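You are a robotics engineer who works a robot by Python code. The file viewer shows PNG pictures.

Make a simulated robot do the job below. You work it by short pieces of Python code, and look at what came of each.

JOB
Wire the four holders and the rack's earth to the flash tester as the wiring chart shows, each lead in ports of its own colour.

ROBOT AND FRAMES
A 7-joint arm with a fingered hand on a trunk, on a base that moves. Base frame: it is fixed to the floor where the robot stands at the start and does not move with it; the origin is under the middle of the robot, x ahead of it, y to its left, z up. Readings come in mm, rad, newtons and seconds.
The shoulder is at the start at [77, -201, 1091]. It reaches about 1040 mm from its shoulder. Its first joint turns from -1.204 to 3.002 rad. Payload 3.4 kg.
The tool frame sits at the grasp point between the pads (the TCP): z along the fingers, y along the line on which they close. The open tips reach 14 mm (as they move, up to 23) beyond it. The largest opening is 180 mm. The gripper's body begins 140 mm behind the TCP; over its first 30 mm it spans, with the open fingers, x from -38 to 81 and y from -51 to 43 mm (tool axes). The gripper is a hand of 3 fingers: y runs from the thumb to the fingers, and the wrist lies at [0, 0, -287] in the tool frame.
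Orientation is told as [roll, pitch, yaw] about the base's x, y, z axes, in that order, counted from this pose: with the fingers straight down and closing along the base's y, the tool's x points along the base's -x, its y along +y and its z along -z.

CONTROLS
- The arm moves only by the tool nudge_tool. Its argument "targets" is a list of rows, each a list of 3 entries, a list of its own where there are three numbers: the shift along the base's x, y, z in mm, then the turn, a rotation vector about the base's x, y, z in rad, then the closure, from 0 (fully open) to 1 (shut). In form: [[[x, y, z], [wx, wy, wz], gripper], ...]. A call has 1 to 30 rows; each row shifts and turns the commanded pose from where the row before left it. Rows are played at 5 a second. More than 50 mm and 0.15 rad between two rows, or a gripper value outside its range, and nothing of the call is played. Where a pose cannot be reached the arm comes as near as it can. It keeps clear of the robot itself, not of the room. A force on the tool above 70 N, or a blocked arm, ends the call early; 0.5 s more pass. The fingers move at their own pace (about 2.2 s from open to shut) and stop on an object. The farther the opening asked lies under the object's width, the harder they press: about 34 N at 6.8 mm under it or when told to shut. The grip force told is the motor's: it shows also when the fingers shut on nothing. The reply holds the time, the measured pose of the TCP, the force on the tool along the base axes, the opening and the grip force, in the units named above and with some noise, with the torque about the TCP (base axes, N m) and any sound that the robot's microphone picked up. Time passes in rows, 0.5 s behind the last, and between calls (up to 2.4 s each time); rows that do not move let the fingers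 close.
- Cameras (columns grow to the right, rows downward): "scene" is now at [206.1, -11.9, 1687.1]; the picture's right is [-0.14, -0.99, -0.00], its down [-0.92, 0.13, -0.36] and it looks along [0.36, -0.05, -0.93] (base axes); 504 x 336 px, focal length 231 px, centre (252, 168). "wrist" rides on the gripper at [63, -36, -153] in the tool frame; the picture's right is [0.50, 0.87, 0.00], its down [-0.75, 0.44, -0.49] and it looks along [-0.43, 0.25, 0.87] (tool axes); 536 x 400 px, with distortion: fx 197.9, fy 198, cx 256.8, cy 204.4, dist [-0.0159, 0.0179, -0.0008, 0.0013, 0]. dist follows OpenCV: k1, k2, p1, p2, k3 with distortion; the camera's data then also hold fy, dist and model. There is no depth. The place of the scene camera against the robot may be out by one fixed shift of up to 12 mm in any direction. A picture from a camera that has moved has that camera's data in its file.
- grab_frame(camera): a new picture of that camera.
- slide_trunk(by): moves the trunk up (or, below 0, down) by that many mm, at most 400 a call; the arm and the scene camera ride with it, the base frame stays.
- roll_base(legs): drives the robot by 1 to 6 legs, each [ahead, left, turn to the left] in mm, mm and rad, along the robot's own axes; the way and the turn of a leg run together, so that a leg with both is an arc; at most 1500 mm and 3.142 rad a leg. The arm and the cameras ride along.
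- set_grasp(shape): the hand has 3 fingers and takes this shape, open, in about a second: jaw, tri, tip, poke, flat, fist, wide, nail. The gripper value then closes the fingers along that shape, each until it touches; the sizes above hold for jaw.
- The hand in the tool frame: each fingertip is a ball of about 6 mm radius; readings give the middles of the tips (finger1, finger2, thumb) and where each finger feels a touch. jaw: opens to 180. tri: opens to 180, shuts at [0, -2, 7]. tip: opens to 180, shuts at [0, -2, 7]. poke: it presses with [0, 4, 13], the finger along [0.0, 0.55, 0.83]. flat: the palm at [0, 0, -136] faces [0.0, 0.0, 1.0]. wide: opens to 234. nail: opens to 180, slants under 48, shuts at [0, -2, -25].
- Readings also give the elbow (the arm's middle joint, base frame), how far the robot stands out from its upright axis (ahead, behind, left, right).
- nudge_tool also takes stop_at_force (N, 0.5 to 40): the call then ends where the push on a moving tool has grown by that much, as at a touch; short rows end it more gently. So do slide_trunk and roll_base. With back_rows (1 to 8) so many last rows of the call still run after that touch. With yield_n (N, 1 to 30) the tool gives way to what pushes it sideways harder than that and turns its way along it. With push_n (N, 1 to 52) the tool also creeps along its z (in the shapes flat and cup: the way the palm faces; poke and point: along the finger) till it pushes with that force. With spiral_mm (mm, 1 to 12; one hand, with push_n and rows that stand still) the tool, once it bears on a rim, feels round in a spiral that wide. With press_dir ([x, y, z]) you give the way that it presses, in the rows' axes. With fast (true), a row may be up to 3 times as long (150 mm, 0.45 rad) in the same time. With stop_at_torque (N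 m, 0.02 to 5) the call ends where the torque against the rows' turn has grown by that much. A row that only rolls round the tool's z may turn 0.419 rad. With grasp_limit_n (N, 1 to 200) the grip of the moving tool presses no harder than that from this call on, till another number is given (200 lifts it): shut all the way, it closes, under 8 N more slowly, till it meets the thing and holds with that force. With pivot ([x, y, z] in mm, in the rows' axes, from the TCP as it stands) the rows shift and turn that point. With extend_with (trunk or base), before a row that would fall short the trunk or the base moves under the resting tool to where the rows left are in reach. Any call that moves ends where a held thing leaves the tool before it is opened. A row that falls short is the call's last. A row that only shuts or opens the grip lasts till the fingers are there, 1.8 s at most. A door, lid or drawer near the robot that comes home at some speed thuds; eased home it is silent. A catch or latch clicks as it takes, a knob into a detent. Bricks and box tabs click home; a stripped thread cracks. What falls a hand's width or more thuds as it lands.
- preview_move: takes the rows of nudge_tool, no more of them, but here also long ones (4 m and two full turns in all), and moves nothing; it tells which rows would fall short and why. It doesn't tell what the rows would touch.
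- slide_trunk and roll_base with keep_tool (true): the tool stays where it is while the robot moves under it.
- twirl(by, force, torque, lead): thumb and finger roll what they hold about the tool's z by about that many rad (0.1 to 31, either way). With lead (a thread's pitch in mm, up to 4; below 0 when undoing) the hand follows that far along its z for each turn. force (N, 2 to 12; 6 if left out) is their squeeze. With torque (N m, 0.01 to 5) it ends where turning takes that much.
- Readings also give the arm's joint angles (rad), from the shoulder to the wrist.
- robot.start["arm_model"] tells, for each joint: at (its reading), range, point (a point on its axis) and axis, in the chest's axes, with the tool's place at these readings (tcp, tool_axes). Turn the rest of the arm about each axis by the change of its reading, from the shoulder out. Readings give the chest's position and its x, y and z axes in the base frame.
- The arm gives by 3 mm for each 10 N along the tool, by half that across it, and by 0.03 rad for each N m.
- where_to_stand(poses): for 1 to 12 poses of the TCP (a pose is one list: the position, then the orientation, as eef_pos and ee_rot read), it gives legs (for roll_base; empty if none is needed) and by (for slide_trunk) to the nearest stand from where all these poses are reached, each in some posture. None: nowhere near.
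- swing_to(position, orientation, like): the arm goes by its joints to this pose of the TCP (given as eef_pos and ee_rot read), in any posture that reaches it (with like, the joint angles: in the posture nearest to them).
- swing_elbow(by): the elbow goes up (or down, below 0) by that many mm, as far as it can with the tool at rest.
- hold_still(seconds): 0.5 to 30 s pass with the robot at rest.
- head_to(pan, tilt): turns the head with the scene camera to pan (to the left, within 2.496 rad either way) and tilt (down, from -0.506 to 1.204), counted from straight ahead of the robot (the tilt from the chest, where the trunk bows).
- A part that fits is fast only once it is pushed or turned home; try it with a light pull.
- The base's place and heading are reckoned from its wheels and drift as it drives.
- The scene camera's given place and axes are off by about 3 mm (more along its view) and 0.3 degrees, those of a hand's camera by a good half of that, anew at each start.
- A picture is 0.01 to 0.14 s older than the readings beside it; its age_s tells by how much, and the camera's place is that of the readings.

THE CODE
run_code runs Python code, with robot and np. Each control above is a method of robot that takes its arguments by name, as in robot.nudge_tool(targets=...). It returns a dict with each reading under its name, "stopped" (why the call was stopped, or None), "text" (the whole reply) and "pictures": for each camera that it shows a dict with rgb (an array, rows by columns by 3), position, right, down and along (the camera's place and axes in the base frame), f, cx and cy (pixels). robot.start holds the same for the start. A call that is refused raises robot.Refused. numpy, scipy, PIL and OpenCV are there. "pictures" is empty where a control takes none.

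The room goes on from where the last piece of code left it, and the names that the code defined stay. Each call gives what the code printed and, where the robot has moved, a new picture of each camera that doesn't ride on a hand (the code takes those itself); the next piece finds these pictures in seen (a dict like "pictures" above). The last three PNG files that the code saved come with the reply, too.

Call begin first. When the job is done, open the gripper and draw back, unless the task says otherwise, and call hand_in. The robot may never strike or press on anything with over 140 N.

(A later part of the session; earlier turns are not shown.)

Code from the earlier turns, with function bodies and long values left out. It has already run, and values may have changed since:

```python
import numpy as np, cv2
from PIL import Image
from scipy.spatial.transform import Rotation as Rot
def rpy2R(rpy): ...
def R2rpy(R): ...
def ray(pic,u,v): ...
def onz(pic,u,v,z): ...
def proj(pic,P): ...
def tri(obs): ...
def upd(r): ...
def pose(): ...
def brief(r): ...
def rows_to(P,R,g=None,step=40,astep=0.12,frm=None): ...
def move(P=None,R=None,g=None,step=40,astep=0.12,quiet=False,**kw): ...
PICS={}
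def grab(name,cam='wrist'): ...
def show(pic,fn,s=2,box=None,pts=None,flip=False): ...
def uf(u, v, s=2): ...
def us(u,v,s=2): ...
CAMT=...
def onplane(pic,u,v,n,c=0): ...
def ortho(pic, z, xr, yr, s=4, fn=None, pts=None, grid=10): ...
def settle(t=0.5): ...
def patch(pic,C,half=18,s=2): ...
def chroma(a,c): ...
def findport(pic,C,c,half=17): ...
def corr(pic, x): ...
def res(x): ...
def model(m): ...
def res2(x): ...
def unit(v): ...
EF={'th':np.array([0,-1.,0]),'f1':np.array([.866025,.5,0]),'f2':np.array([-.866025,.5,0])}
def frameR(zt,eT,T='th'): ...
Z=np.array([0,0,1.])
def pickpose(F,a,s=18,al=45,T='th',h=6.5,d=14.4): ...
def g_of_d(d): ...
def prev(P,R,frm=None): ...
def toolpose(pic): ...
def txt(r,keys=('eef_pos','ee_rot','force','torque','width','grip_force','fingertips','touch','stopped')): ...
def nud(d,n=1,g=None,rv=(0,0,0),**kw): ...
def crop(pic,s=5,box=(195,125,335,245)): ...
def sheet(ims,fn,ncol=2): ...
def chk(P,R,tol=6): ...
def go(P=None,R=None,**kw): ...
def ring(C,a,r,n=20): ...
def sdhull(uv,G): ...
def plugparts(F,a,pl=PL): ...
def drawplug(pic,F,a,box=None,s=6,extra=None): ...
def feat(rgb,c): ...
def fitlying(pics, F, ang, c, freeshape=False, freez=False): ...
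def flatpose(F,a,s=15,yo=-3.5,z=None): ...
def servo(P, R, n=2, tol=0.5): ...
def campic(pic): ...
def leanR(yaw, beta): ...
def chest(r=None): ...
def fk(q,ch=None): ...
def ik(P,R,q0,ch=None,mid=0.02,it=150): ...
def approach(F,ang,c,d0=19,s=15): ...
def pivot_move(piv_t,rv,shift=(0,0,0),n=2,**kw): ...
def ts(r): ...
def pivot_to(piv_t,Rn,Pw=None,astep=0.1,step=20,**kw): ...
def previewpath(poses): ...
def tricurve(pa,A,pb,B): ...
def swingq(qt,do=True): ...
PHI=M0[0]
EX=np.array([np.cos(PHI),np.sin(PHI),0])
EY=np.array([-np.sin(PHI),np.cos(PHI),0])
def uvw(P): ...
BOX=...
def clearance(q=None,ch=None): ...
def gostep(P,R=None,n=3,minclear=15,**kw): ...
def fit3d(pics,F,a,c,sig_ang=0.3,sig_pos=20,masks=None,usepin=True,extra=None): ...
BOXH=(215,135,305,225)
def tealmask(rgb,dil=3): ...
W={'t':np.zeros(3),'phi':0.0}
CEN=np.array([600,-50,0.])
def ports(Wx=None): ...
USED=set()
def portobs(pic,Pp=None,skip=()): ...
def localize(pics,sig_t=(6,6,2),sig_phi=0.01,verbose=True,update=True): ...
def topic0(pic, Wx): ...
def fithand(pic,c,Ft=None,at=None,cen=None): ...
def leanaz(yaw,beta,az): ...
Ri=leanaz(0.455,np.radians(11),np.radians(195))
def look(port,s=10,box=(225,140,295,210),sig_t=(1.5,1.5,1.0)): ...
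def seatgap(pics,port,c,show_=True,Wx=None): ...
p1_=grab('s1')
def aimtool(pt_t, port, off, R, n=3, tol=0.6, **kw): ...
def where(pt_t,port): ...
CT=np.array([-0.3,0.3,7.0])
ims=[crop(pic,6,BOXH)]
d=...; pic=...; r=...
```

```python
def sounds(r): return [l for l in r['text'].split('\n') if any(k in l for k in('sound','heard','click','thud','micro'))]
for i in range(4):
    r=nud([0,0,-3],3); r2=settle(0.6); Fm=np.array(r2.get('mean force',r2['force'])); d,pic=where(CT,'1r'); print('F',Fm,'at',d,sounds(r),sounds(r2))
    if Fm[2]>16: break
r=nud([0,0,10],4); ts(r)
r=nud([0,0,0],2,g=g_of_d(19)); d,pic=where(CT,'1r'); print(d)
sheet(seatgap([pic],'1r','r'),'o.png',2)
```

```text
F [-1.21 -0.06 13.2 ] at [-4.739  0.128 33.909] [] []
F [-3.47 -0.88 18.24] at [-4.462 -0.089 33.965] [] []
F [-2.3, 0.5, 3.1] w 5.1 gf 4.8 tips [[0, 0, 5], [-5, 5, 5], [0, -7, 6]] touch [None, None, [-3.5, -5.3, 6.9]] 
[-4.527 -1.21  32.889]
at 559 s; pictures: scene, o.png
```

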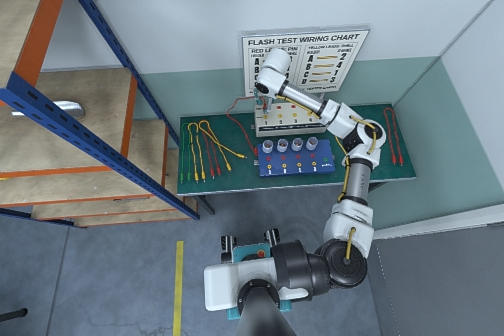

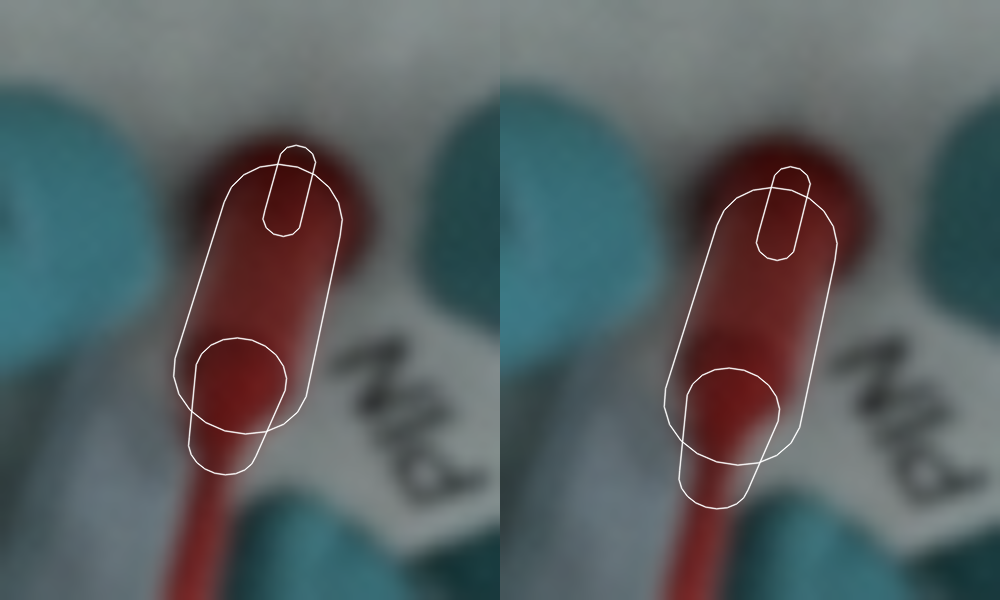

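```python
d,pic=aimtool(CT,'1r',np.array([0,0,20.]),Ri); print(d)
r=nud([0,0,0],3,g=1.0,grasp_limit_n=8); ts(r)
r=nud([0,0,5],8,stop_at_force=3); ts(r); r=settle(0.6); print(r.get('mean force'),where(CT,'1r')[0])
r=nud([0,0,-3],3); r=settle(0.6); print(r.get('mean force'),where(CT,'1r')[0])
r=nud([0,0,0],2,g=g_of_d(19)); r=nud([-3,0,14],3); d,pic=where(CT,'1r'); print(d)
sheet(seatgap([pic],'1r','r'),'o.png',2)
```

```text
[-0.327 -0.189 -0.458]
F [-0.1, 0.2, -0.1] w 8.9 gf 5.3 tips [[6, 4, 7], [-10, 6, 7], [1, -11, 8]] touch [[2.9, 2.2, 6.9], [-6.6, 2.5, 7.3], [-1.4, -6.7, 7.7]] 
F [-2.2, -0.7, 0.0] w 9.3 gf 5.4 tips [[6, 4, 7], [-9, 7, 7], [0, -10, 7]] touch [[3.6, 2.0, 8.8], [-5.7, 4.3, 7.9], [-1.1, -5.7, 7.6]] stopped in row 6: the force on the tool changed by as much as was asked; the commanded pose now lies on the row's line, as far along as the tool got
[-1.9, -0.63, 0.17] [ 0.734 -0.025 19.941]
[-2.65, -1.07, 1.71] [ 0.794  0.038 19.238]
[-1.96   0.173 29.427]
at 568 s; pictures: scene, o.png
```

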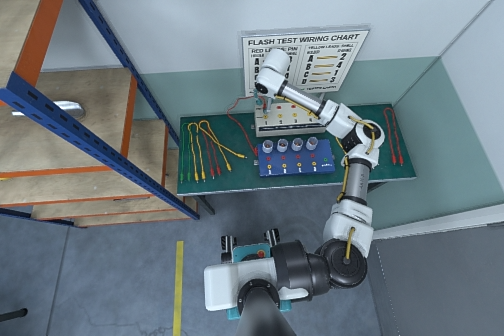

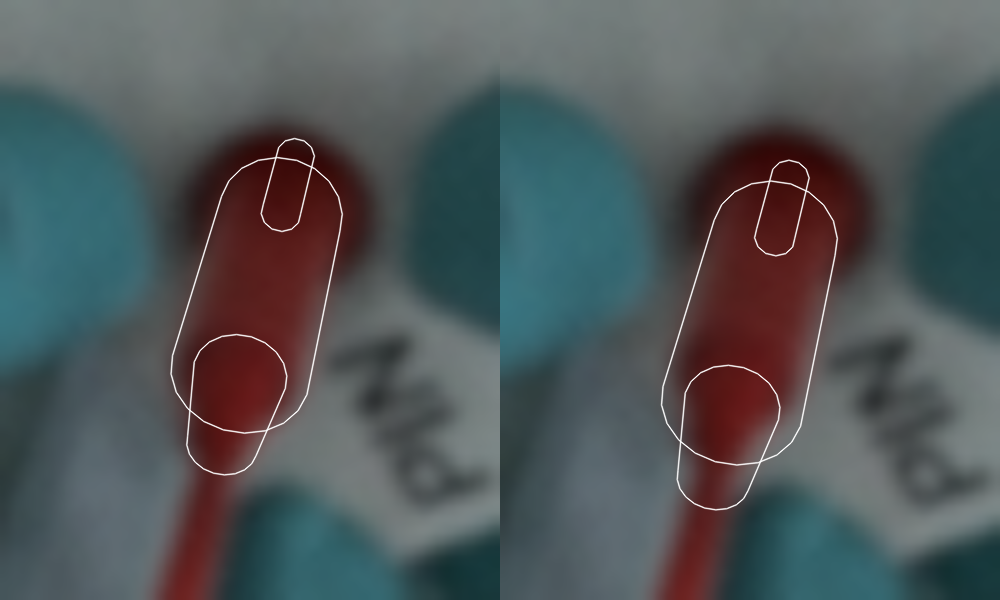

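```python
CPOS=np.array([61.7,-37.3,-153.0]); CAMT['position']=CPOS; CT=np.array([0,0,7.0])
r=nud([-6,0,18],3,stop_at_force=4); r=nud([0,0,0],2,g=g_of_d(26))
r=nud([-60,-5,25],6,stop_at_force=4); ts(r)
r=go([600,130,1020],leanR(0.455,0.1),g=g_of_d(40))
r=go([530,200,980],leanR(0.0,0.0)); print(r['joint angles'],r['elbow'])
pic=grab('v'); localize([pic]); show(pic,'w.png',s=2,flip=True)
ortho(pic,806,(380,700),(60,360),s=3,fn='o.png',grid=20);
```

```text
F [-0.1, 0.2, -0.4] w 39.0 gf 0.0 tips [[23, 13, 7], [-23, 12, 7], [0, -26, 7]] touch None 
[1.618, 0.445, -1.389, 1.983, 1.627, -1.74, -0.051] [411.4, -144.9, 1209.2]
ports [['Ay', 'Ar', 'Br', '2y', '2r']] shift [-0.594 -0.306 -0.884 -0.   ] rms px 0.03
at 576 s; pictures: scene, w.png, o.png
```

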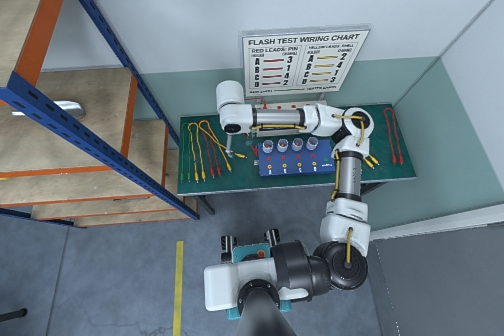

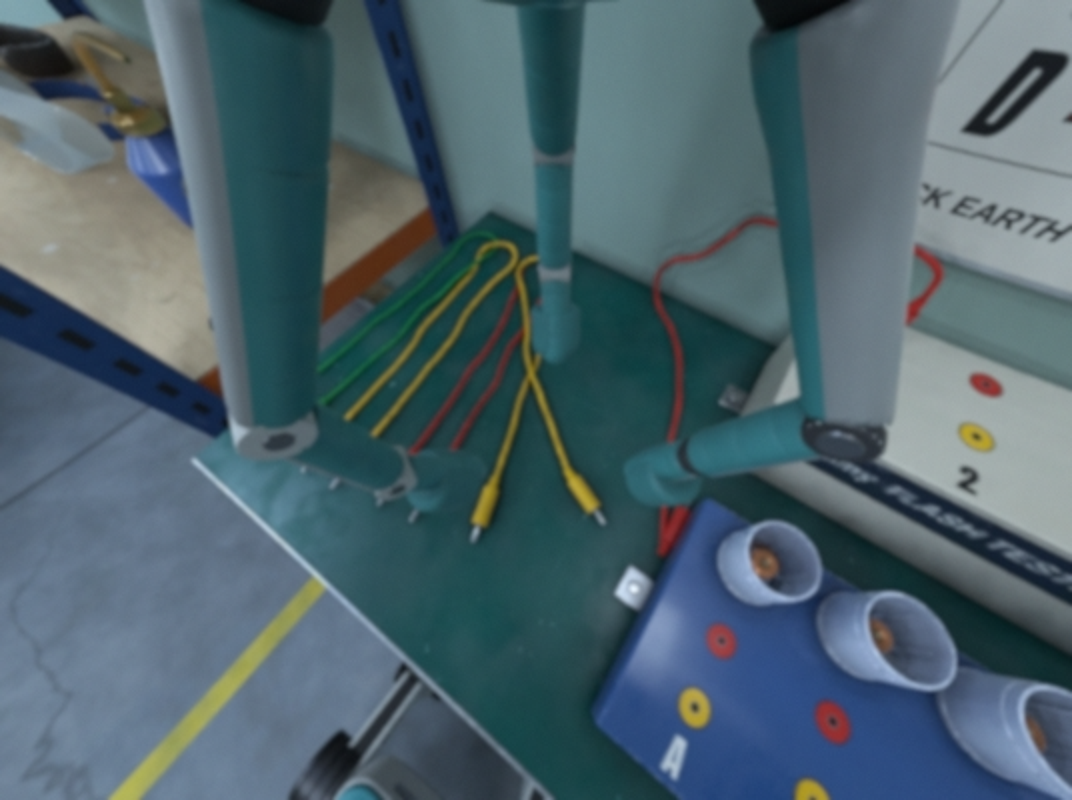

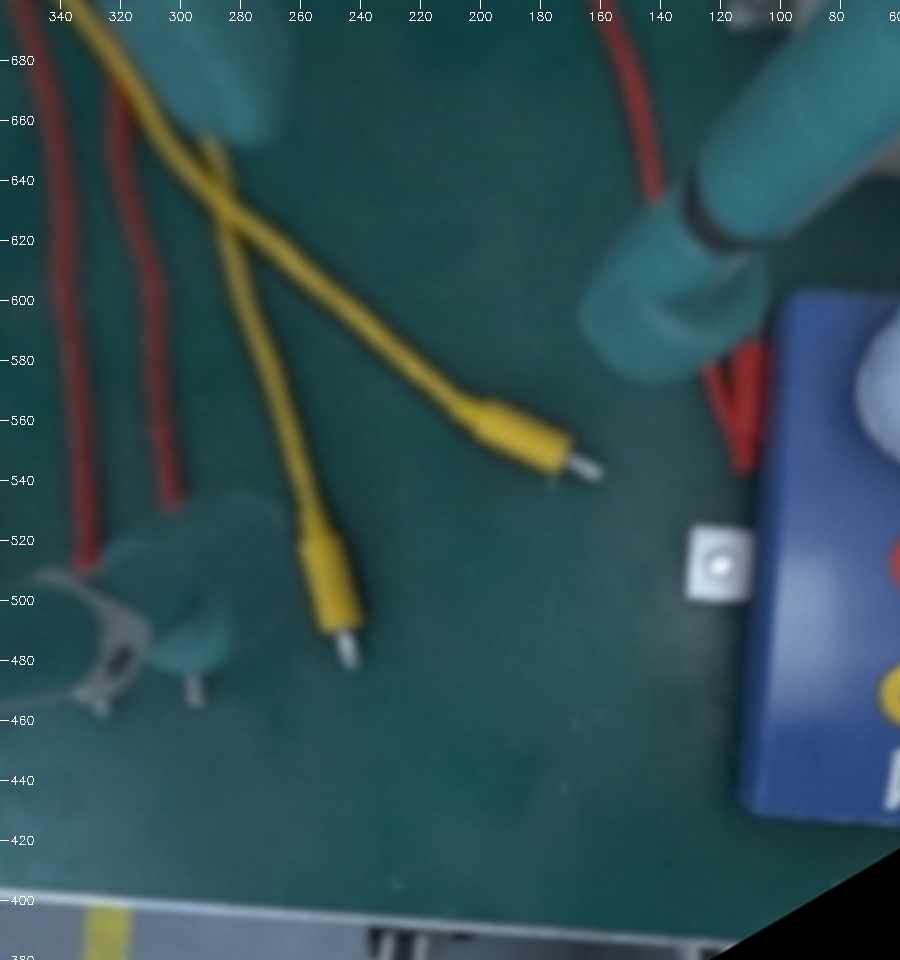

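```python
r=go([600,190,960],leanR(-0.6,0.0)); pa=grab('v1'); show(pa,'w.png',s=2,flip=True)
r=go([650,230,980],leanR(1.3,0.0),astep=0.14); pb=grab('v2'); show(pb,'w2.png',s=2,flip=True)
```

```text
at 582 s; pictures: scene, w.png, w2.png
```

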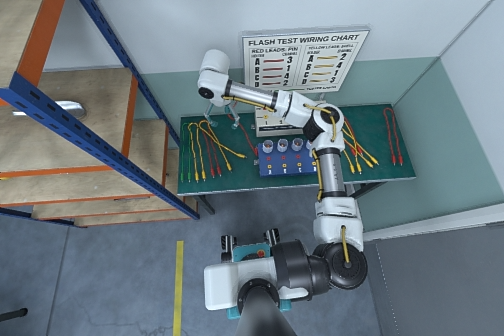

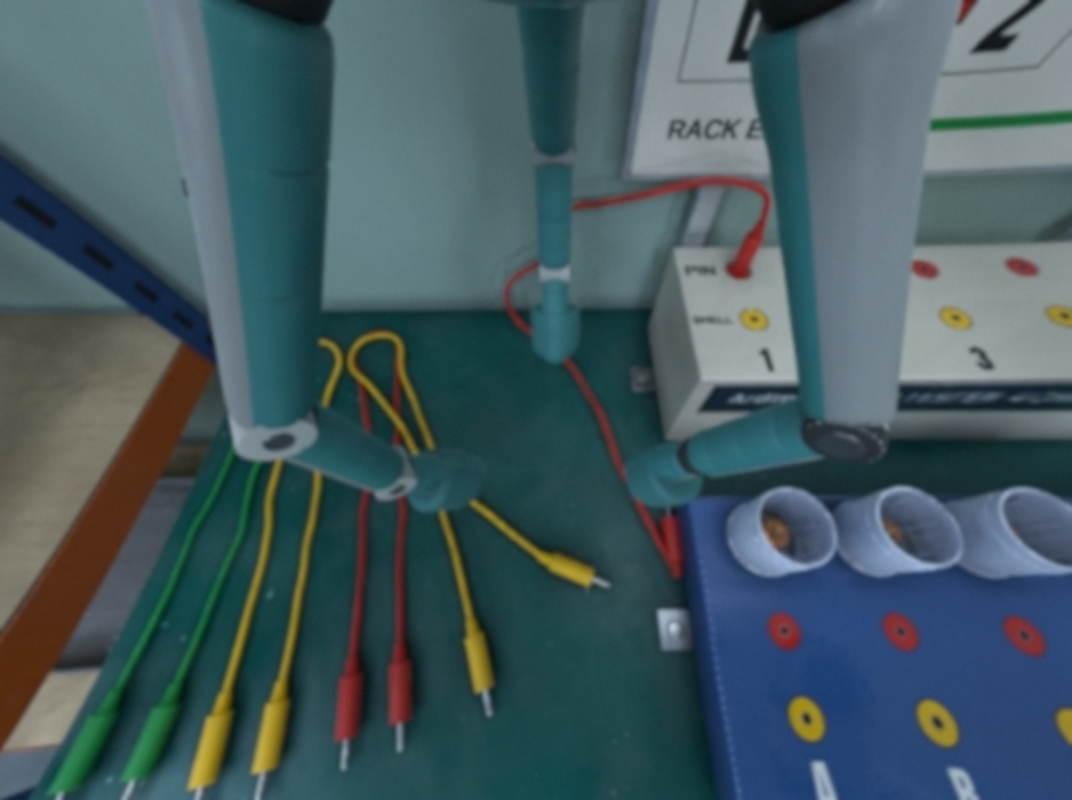

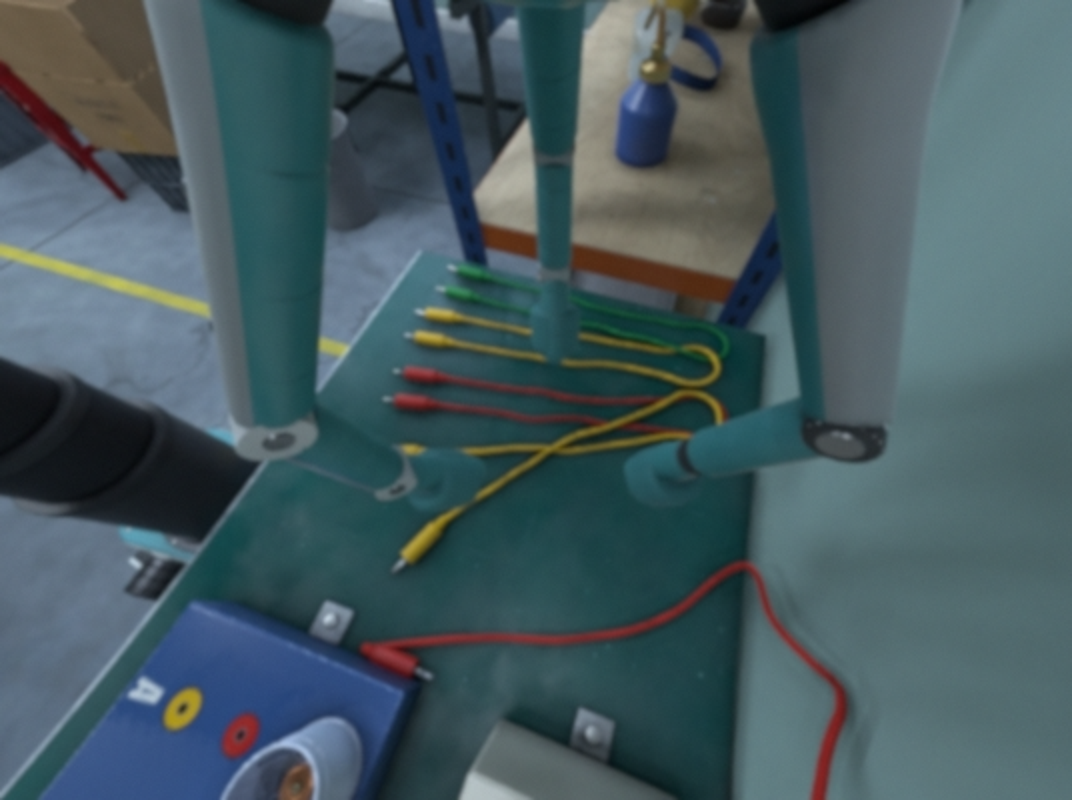

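```python
A=[uf(*p_) for p_ in [(660,540),(640,508),(620,468),(605,425),(590,395),(570,367),(525,327),(508,300)]]
B=[uf(*p_) for p_ in [(365,648),(420,641),(480,637),(560,640),(620,634),(670,616),(700,592),(725,572),(748,566),(762,590),(775,622)]]
for t in tricurve(pa,A,pb,B): print(t)
```

```text
(array([569.876, 119.549, 812.446]), [0.1, 0.1])
(array([594.911, 128.075, 804.825]), [0.0, 0.0])
(array([628.742, 137.772, 800.623]), [0.0, 0.0])
(array([663.586, 146.154, 809.801]), [0.1, 0.1])
(array([693.947, 155.17 , 807.862]), [0.0, 0.0])
(array([726.42 , 169.41 , 804.271]), [0.2, 0.2])
(array([772.388, 209.023, 808.962]), [0.0, 0.0])
(array([799.275, 223.838, 818.483]), [0.0, 0.0])
at 582 s; pictures: none, as the robot has not moved
```

```python
Rc=leanR(1.29,0); Cc=np.array([640,141,0])+unit([-.24,.97,0])*-1
r=go([640,150,880],Rc,g=g_of_d(17))
pic=servo(np.array([Cc[0],Cc[1],824]),Rc); ims=[crop(pic,5)]
r=nud([0,0,-13],14,stop_at_force=3); ts(r); print(r['eef_pos']); ims.append(crop(grab('q'),5))
r=nud([0,0,0],3,g=1.0,grasp_limit_n=6,push_n=6); ts(r); ims.append(crop(grab('q'),5))
r=nud([0,6,18],4); ts(r); ims.append(crop(grab('q'),5))
sheet(ims,'o.png',2)
```

```text
F [-0.1, 0.6, 0.5] w 21.8 gf 0.0 tips [[15, 8, 7], [-15, 9, 7], [0, -17, 8]] touch [None, [-16.0, 6.6, 15.2], None] stopped in row 13: the force on the tool changed by as much as was asked; the commanded pose now lies on the row's line, as far along as the tool got
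[638.6, 139.2, 814.2]
F [-0.2, -2.0, 7.0] w 0.0 gf 5.6 tips [[6, 4, 9], [-6, 6, 9], [0, -4, 8]] touch None 
F [0.1, 0.9, -0.5] w 0.0 gf 6.2 tips [[4, 3, 8], [-5, 5, 8], [0, -3, 8]] touch None
at 591 s; pictures: scene, o.png
```

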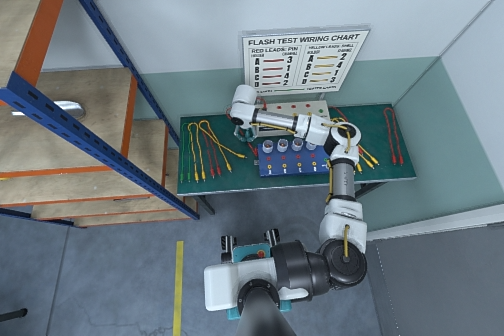

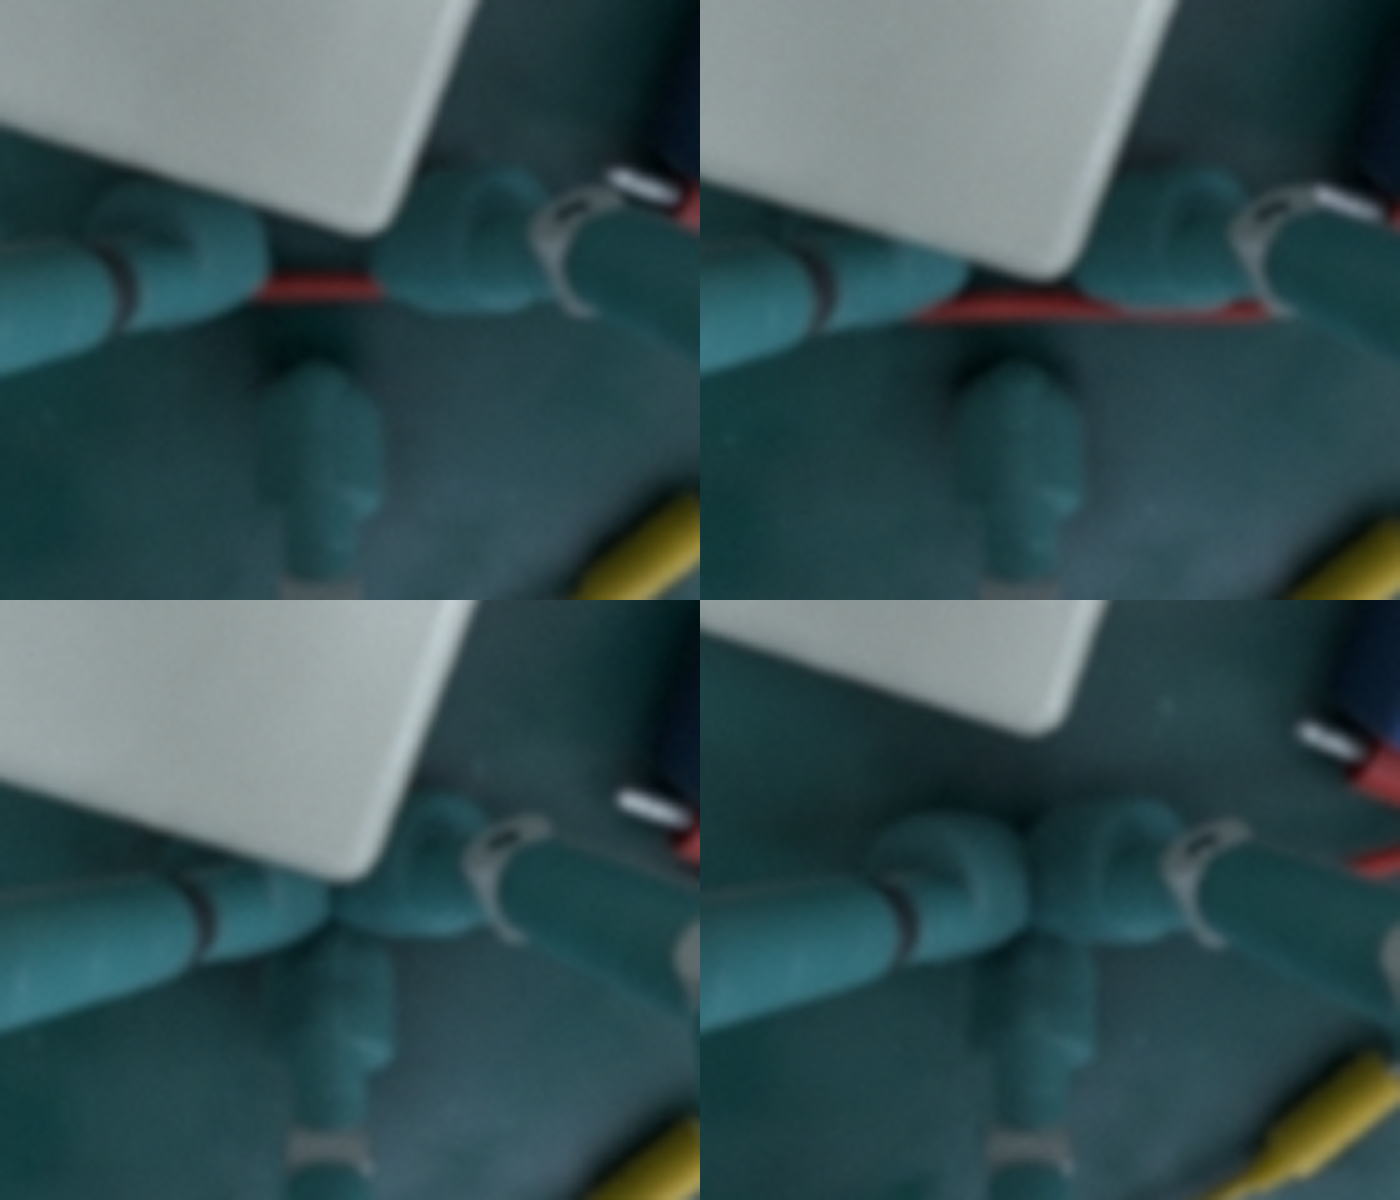

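```python
r=nud([-5,25,35],4); ts(r); pic=grab('q'); show(pic,'w.png',s=2,flip=True)
```

```text
F [-0.2, 0.3, 0.2] w 0.0 gf 6.1 tips [[4, 3, 8], [-5, 5, 8], [0, -3, 8]] touch None
at 593 s; pictures: scene, w.png
```

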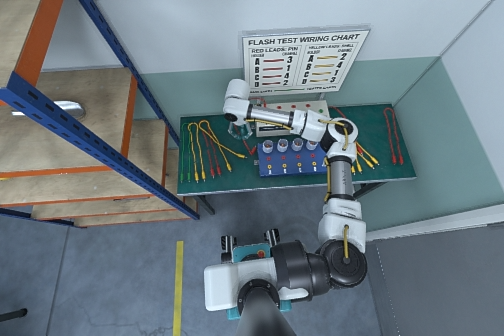

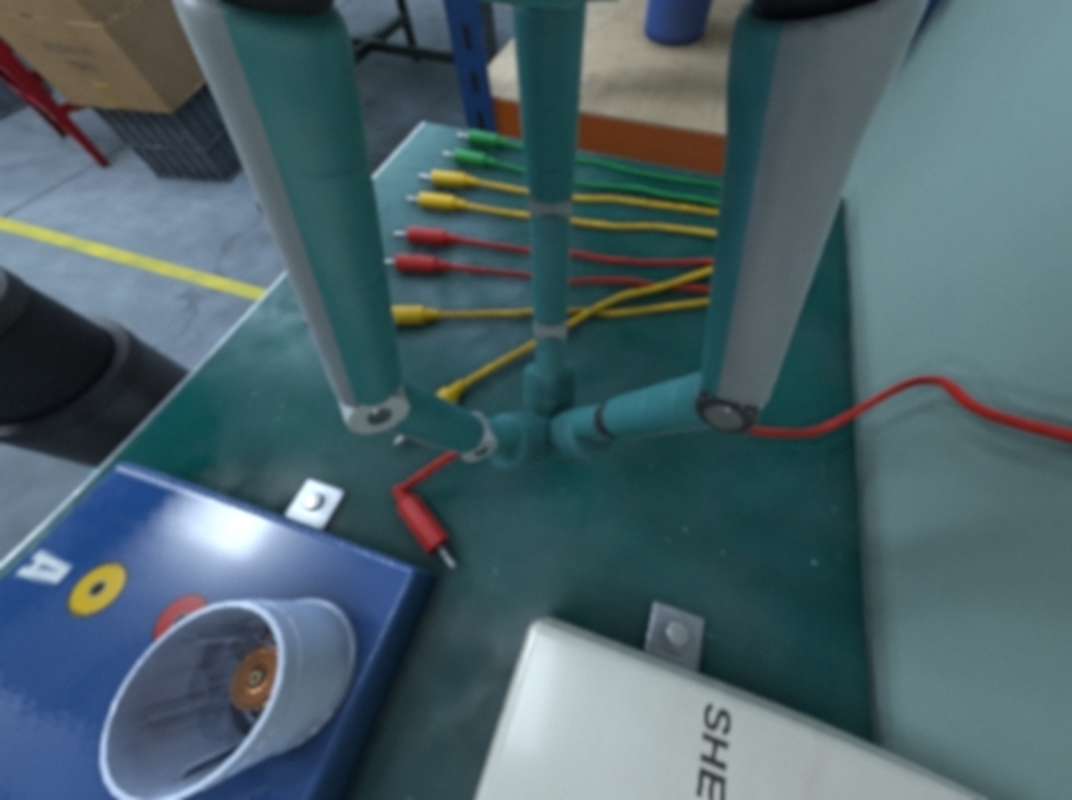

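```python
ims=[]
for P_ in ([620,180,940],[500,190,945],[400,190,930],[410,190,860],[440,190,822]):
    r=move(P_,step=18,quiet=True,stop_at_force=4); ims.append(grab('q')['rgb'][::-1,::-1]); print(r['eef_pos'],r['stopped'],clearance())
    if r['stopped']: break
sheet(ims,'w.png',3)
```

```text
[619.5, 180.7, 939.9] None (110, 'chart', 3)
[499.8, 189.9, 945.9] None (173, 'rack', 4)
[400.4, 190.4, 931.5] None (160, 'rack', 4)
[408.7, 188.3, 857.4] None (95, 'rack', 4)
[440.4, 191.4, 821.7] None (67, 'rack', 4)
at 613 s; pictures: scene, w.png
```

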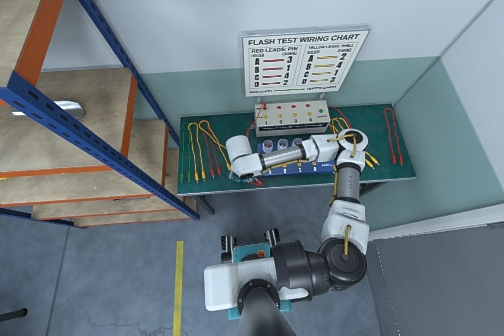

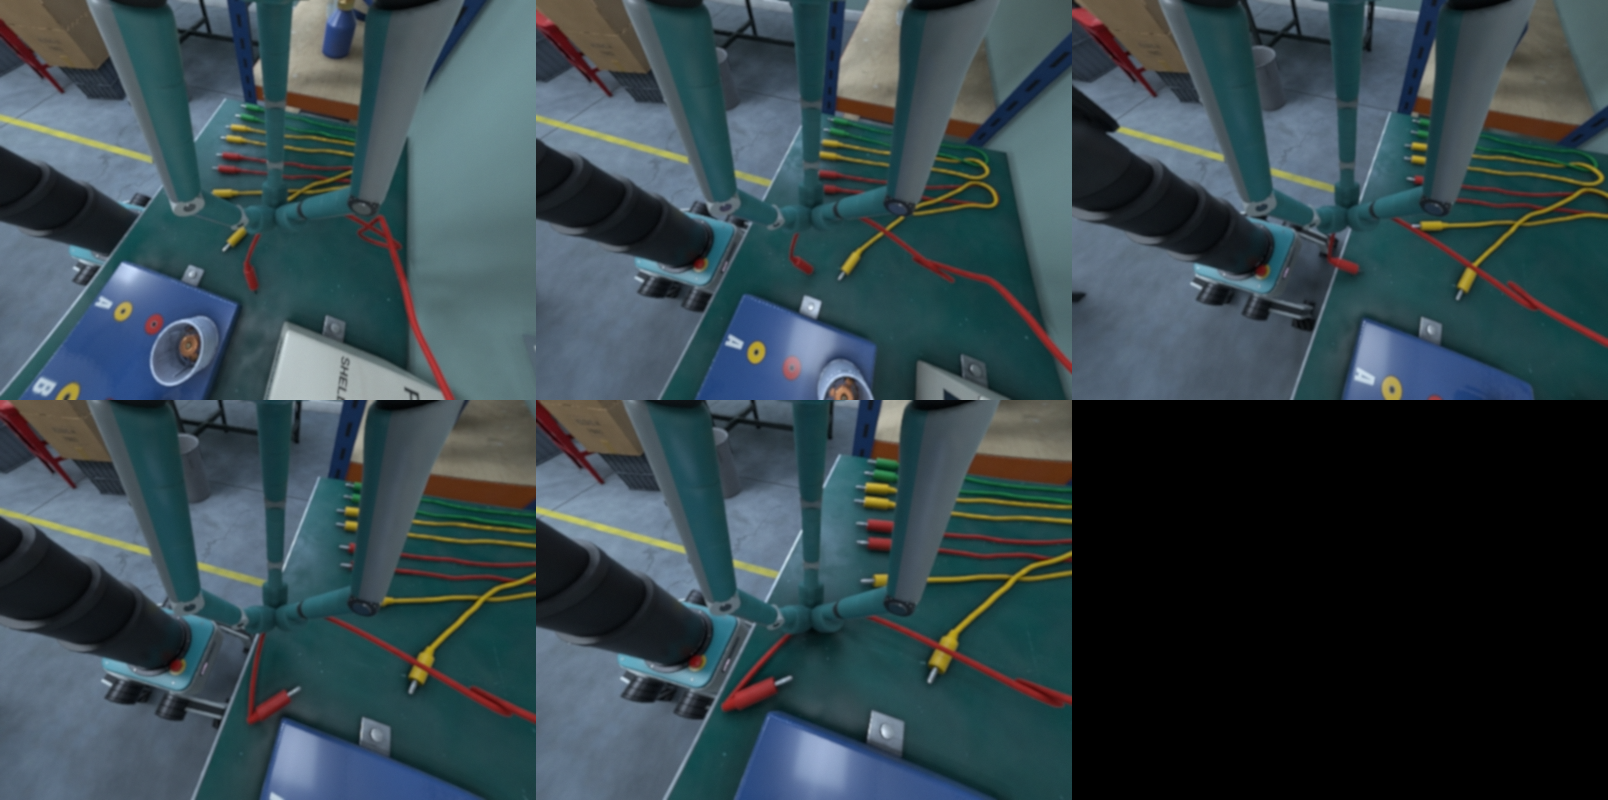

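```python
ims=[]
for P_ in ([420,190,980],[362,190,975],[365,190,880]):
    r=move(P_,step=18,quiet=True,stop_at_force=3); ims.append(grab('q')['rgb'][::-1,::-1]); print(r['eef_pos'],r['stopped'],clearance(),r['force'])
    if r['stopped']: break
sheet(ims,'w.png',3)
```

```text
[420.3, 188.6, 980.2] None (202, 'rack', 4) [0.2, -0.1, 0.3]
[363.2, 190.6, 976.8] None (210, 'rack', 4) [0.4, -0.3, -0.5]
[365.4, 190.3, 882.0] None (128, 'rack', 4) [1.0, 0.3, 0.1]
at 628 s; pictures: scene, w.png
```

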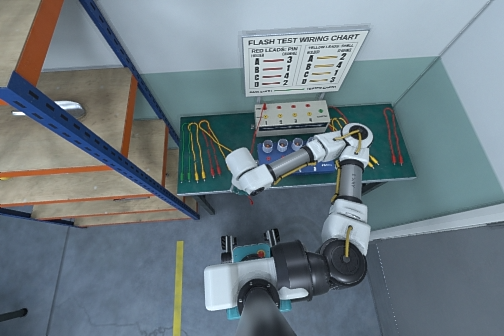

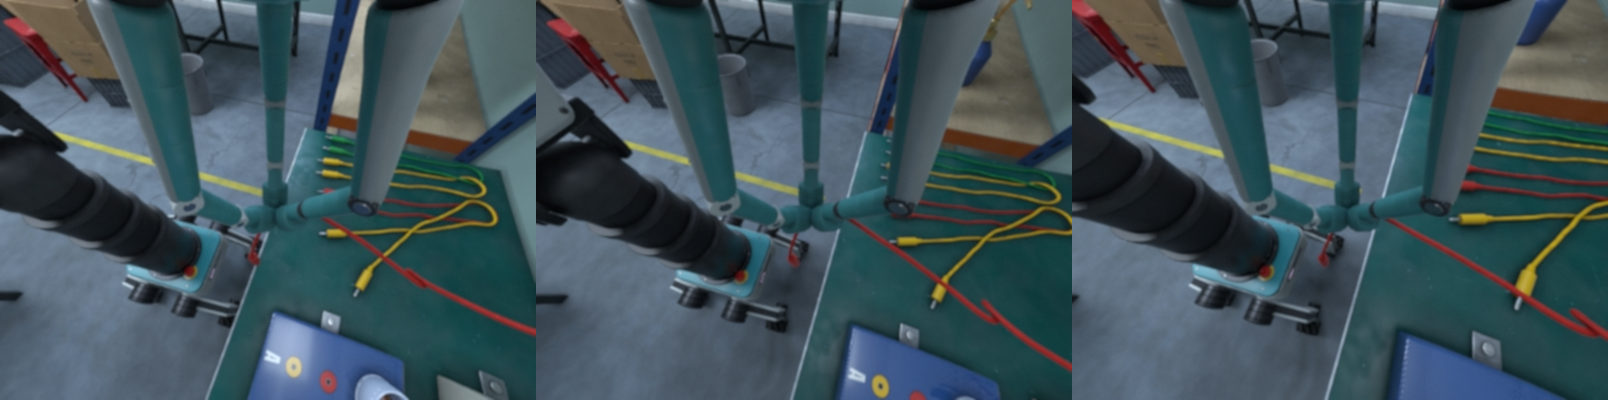

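```python
r=move([395,190,840],step=15,quiet=True); r=move([425,190,819],step=10,quiet=True,stop_at_force=3)
r=nud([0,0,0],2,g=g_of_d(22)); ims=[grab('q')['rgb'][::-1,::-1]]
r=nud([0,0,70],3); ims.append(grab('q')['rgb'][::-1,::-1])
r=upd(robot.roll_base(legs=[[-150,0,0]],keep_tool=True)); print(r['robot x, y, heading'],r['joint angles'],r['elbow'],r['stopped'])
r=gostep([310,190,860],leanR(0.5,0.15),n=2,g=g_of_d(40)); pa=grab('g1'); ims.append(pa['rgb'][::-1,::-1])
r=gostep([300,200,800],leanR(-0.3,0.3),n=2); pb=grab('g2'); ims.append(pb['rgb'][::-1,::-1]); print(r['joint angles'],r['elbow'],clearance())
sheet(ims,'w.png',2)
```

```text
[-132.2, 198.7, -0.008] [1.504, 0.429, -1.497, 1.838, 1.463, -1.627, -1.475] [258.6, -134.5, 1163.8] None
[1.183, 0.435, -1.656, 2.302, 0.831, -1.813, 0.55] [227.8, -138.6, 1046.8] (148, 'bench', 4)
at 644 s; pictures: scene, w.png
```

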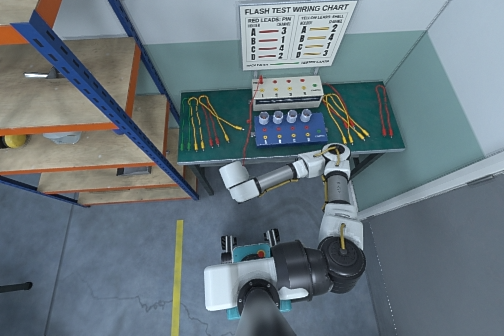

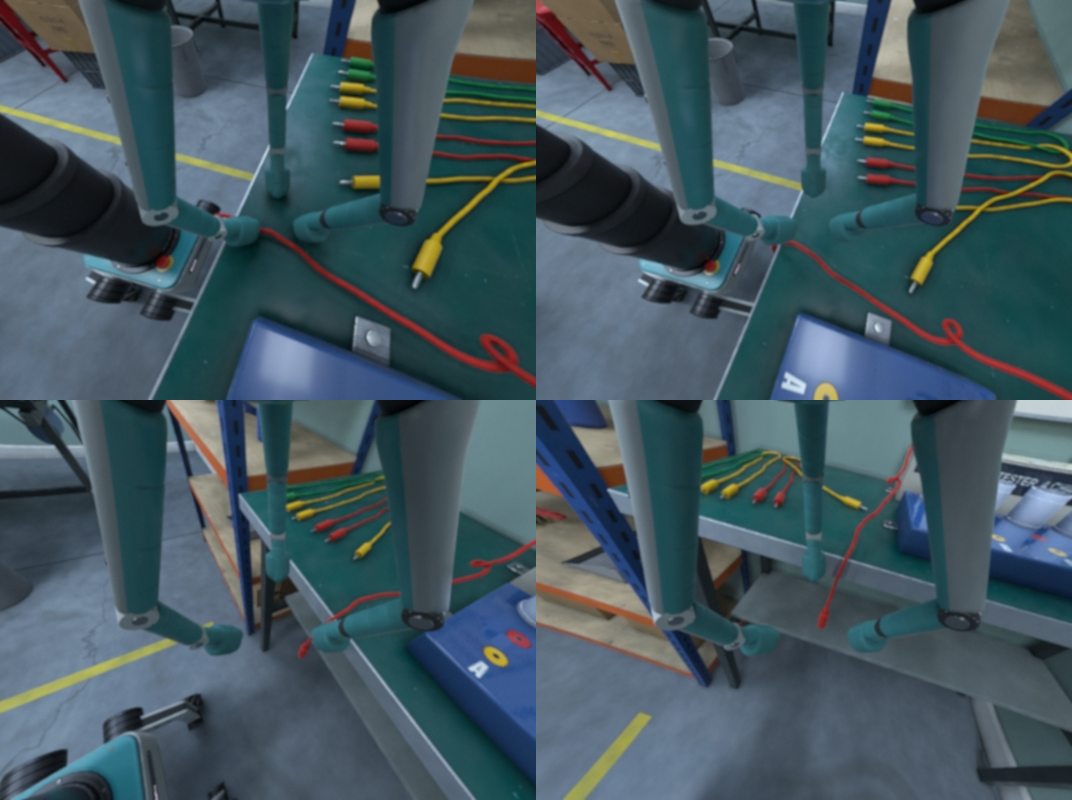

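```python
def tomap(P):
    Rz=Rot.from_rotvec([0,0,-W['phi']]).as_matrix(); return uvw((np.asarray(P,float)-CEN-W['t'])@Rz.T+CEN)
def frommap(U):
    U=np.asarray(U,float); P=U[...,0:1]*EX+U[...,1:2]*EY+U[...,2:3]*Z
    Rz=Rot.from_rotvec([0,0,W['phi']]).as_matrix(); return (P-CEN)@Rz.T+CEN+W['t']
BOX['chart']=([765.5,-260,948],[800,190,1260]); BOX['rackbody']=([425,-200,800],[600,138,837]); BOX['rack']=([540,-130,800],[590,125,892])
def handpts(d):
    out=[]
    for e in EF.values():
        t=np.array([-e[1],e[0],0])
        ch=[(d-1.5,10.5,5),(d+9,-7,7),(d+21,-23,7.5),(52+.5*d,-70,11),(35,-140,14)]
        for (r0,z0,a0),(r1,z1,a1) in zip(ch[:-1],ch[1:]):
            for s in np.linspace(0,1,5): out.append([*(e*(r0+(r1-r0)*s)+Z*(z0+(z1-z0)*s)),a0+(a1-a0)*s])
        for sg in(-1,1): out.append([*(e*(d+9)+t*sg*5+Z*-7),6.5])
    out+=[[0,0,z,45] for z in(-170,-200,-240)]+[[63,-36,-165,22]]
    return np.array(out)
def handclear(P,R,d,boxes=None):
    H=handpts(d); U=tomap(P+H[:,:3]@R.T); best=(1e9,None)
    for n,(lo,hi) in BOX.items():
        if boxes and n not in boxes: continue
        dd=(np.linalg.norm(np.maximum(0,np.maximum(np.array(lo)-U,U-np.array(hi))),axis=1)-H[:,3]).min()
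        if dd<best[0]: best=(round(float(dd),1),n)
    return best
def colmask(rgb,c):
    a=rgb.astype(float);R_,G_,B_=a[...,0],a[...,1],a[...,2];s=R_+G_+B_+15
    if c=='r': return np.clip(((R_-G_)/s-0.08)/0.15,0,1)
    if c=='y': return np.clip(((np.minimum(R_,G_*1.2)-B_)/s-0.10)/0.12,0,1)*(G_>0.6*R_)
    return np.clip(((G_-np.maximum(B_,R_))/s-0.07)/0.10,0,1)
def findhang(pics,c,y0,yr=60,zr=(600,790),xr=(-75,12)):
    ue=np.arange(374+xr[0],374+xr[1],2.0); v0=tomap([385,y0,800])[1]
    Gd=np.stack(np.meshgrid(ue,np.arange(v0-yr,v0+yr,2.0),np.arange(zr[0],zr[1],2.0),indexing='ij'),-1).reshape(-1,3); Gw=frommap(Gd); sc=np.zeros(len(Gw))
    for pic in pics:
        m=colmask(pic['rgb'],c).astype(np.float32); m=cv2.GaussianBlur(m,(0,0),1.0)
        def smp(off):
            uv=proj(pic,Gw+off); return m[np.clip(np.round(uv[:,1]).astype(int),0,399),np.clip(np.round(uv[:,0]).astype(int),0,535)]
        side=unit(np.cross(Z,Gw.mean(0)-pic['position']))*3.5
        sc+=sum(smp(Z*h+side*k) for h in(3,15,27) for k in(-1,1))/6-0.5*(smp(-Z*13)+smp(-Z*20))
    i=np.argmax(sc); return Gw[i],sc[i]/len(pics)
localize([pa,pb]); F,s_=findhang([pa,pb],'r',190); print(F,s_)
F,a,e=fit3d([pb,pa],F,-Z,'r',sig_ang=0.1,usepin=False,masks=[None,~tealmask(pa['rgb'],1)]); print(F,a,e,tomap(F))
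for b in (15,20,25):
    Rg=leanaz(0.455,np.radians(b),np.pi+PHI); print(b,handclear(F-18*a-Rg@CT,Rg,24))
sheet([drawplug(p_,F,a) for p_ in (pa,pb)],'o.png')
```

```text
ports [['Ay'], []] shift [ 1.299 -1.117  0.227 -0.   ] rms px 0.0
[363.004 185.582 697.69 ] 0.8577829599380493
[364.69  186.517 698.184] [-0.067  0.001 -0.998] 0.5786581716475622 [350.614 213.464 698.494]
15 (-0.0, 'bench')
20 (5.4, 'bench')
25 (9.5, 'bench')
at 644 s; pictures: o.png
```

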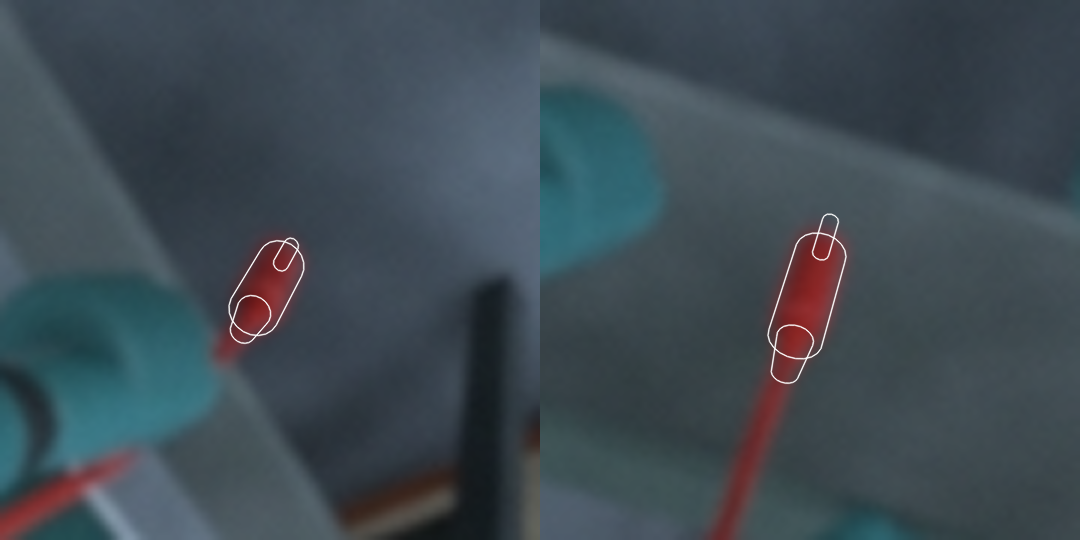

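```python
def takehang(F,a,c,views,beta=25,s=18,yaw=0.455,grip=12):
    Rg=leanaz(yaw,np.radians(beta),np.pi+PHI); out=-EX; ims=[]
    Pg=F-s*a-Rg@CT
    gostep(Pg+out*45+Z*5,Rg,n=2,g=g_of_d(28))
    pc=grab('g3'); views=views+[pc]; F,a,e=fit3d(views,F,-Z,c,sig_ang=0.1,usepin=False,masks=[~tealmask(v['rgb'],1) if c!='g' else None for v in views]); ims.append(drawplug(pc,F,a))
    Pg=F-s*a-Rg@CT; hc=handclear(Pg,Rg,24); print('fit',F,a,round(e,2),'clear',hc)
    if hc[0]<2: raise RuntimeError('too tight')
    move(Pg+out*14,Rg,g=g_of_d(24),step=10,quiet=True,stop_at_force=4)
    pd=grab('g4'); F2,a2,e=fit3d([pc,pd]+views[:-1],F,a,c,sig_ang=0.1,usepin=False,masks=[~tealmask(v['rgb'],1) if c!='g' else None for v in [pc,pd]+views[:-1]]); ims.append(drawplug(pd,F2,a2))
    if np.linalg.norm(F2-F)<4: F,a=F2,a2
    Pg=F-s*a-Rg@CT; print('fit',F2,a2,round(e,2))
    for i in range(2):
        d=Pg-toolpose(grab('sv'))[0]
        if np.linalg.norm(d)<1.0: break
        r=nud(d,int(np.ceil(np.linalg.norm(d)/6)),stop_at_force=4)
        if r['stopped']: raise RuntimeError('touched '+str(r['force']))
    pic=grab('q'); print('err',toolpose(pic)[0]-Pg); ims.append(drawplug(pic,F,a))
    nud([0,0,0],2,g=g_of_d(16))
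    r=nud([0,0,0],3,g=1.0,grasp_limit_n=5); ims.append(crop(grab('q'),6,BOXH))
    r=nud([0,0,0],3,g=1.0,grasp_limit_n=grip); ts(r); ims.append(crop(grab('q'),6,BOXH))
    if 7<r['width']<14 and r.get('touch') and all(t is not None for t in r['touch']):
        r=nud(out*25+Z*10,3); r=nud(Z*60,3); r=settle(1); ts(r); ims.append(crop(grab('q'),6,BOXH))
    sheet(ims,'o.png',3); return r
r=takehang(F,a,'r',[pa,pb]); print(r['eef_pos'],r['joint angles'],r['elbow'])
```

```text
fit [364.719 186.636 697.96 ] [-0.059 -0.002 -0.998] 0.66 clear (9.7, 'bench')
fit [364.691 186.393 696.639] [-0.102 -0.022 -0.995] 0.66
err [0.853 0.688 0.873]
F [-0.1, 0.4, 0.1] w 12.1 gf 12.1 tips [[8, 5, 6], [-9, 5, 6], [1, -9, 6]] touch [[3.7, 3.1, 6.9], [-5.6, 4.0, 6.4], [-0.5, -6.5, 5.6]] 
F [-0.4, -0.4, 0.0] w 11.7 gf 11.6 tips [[8, 5, 6], [-8, 4, 7], [1, -9, 6]] touch [[4.7, 3.3, 6.8], [-6.4, 4.0, 6.4], [0.5, -5.7, 6.9]] 
[338.3, 187.4, 792.0] [1.363, 0.501, -1.911, 2.307, 0.67, -1.583, -0.105] [238.1, -165.8, 1103.0]
at 657 s; pictures: scene, o.png
```

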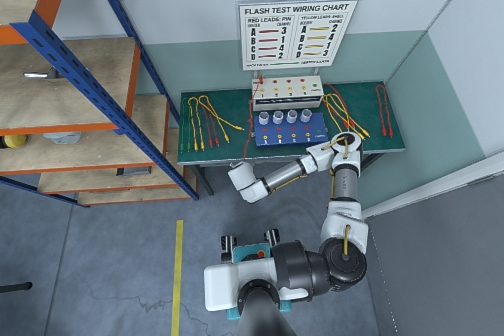

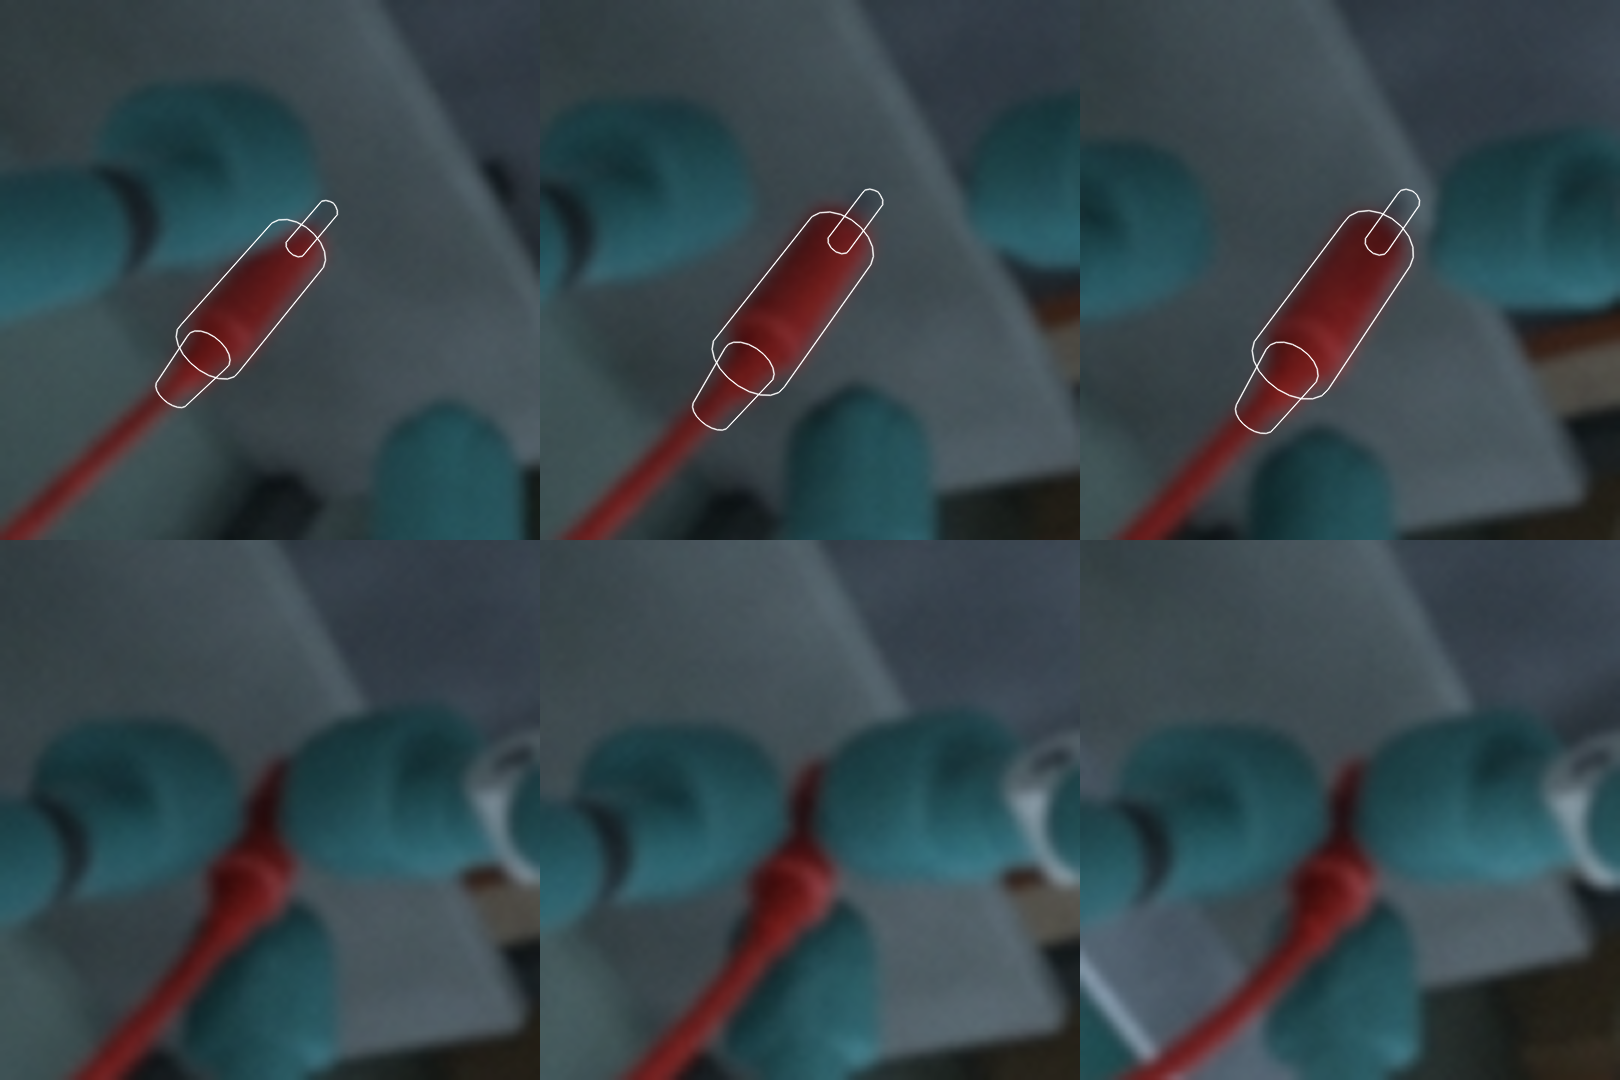

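```python
p1c=PICS['p1']
A_=ortho(p1c,806.5,(455,545),(280,320),s=10,grid=5); B_=ortho(PICS['t'],806.5,(445,535),(345,385),s=10,grid=5); C_=ortho(p1c,806.5,(455,545),(310,350),s=10,grid=5)
Image.fromarray(np.hstack([A_,C_,B_])).save('o.png')
```

```text
at 657 s; pictures: o.png
```

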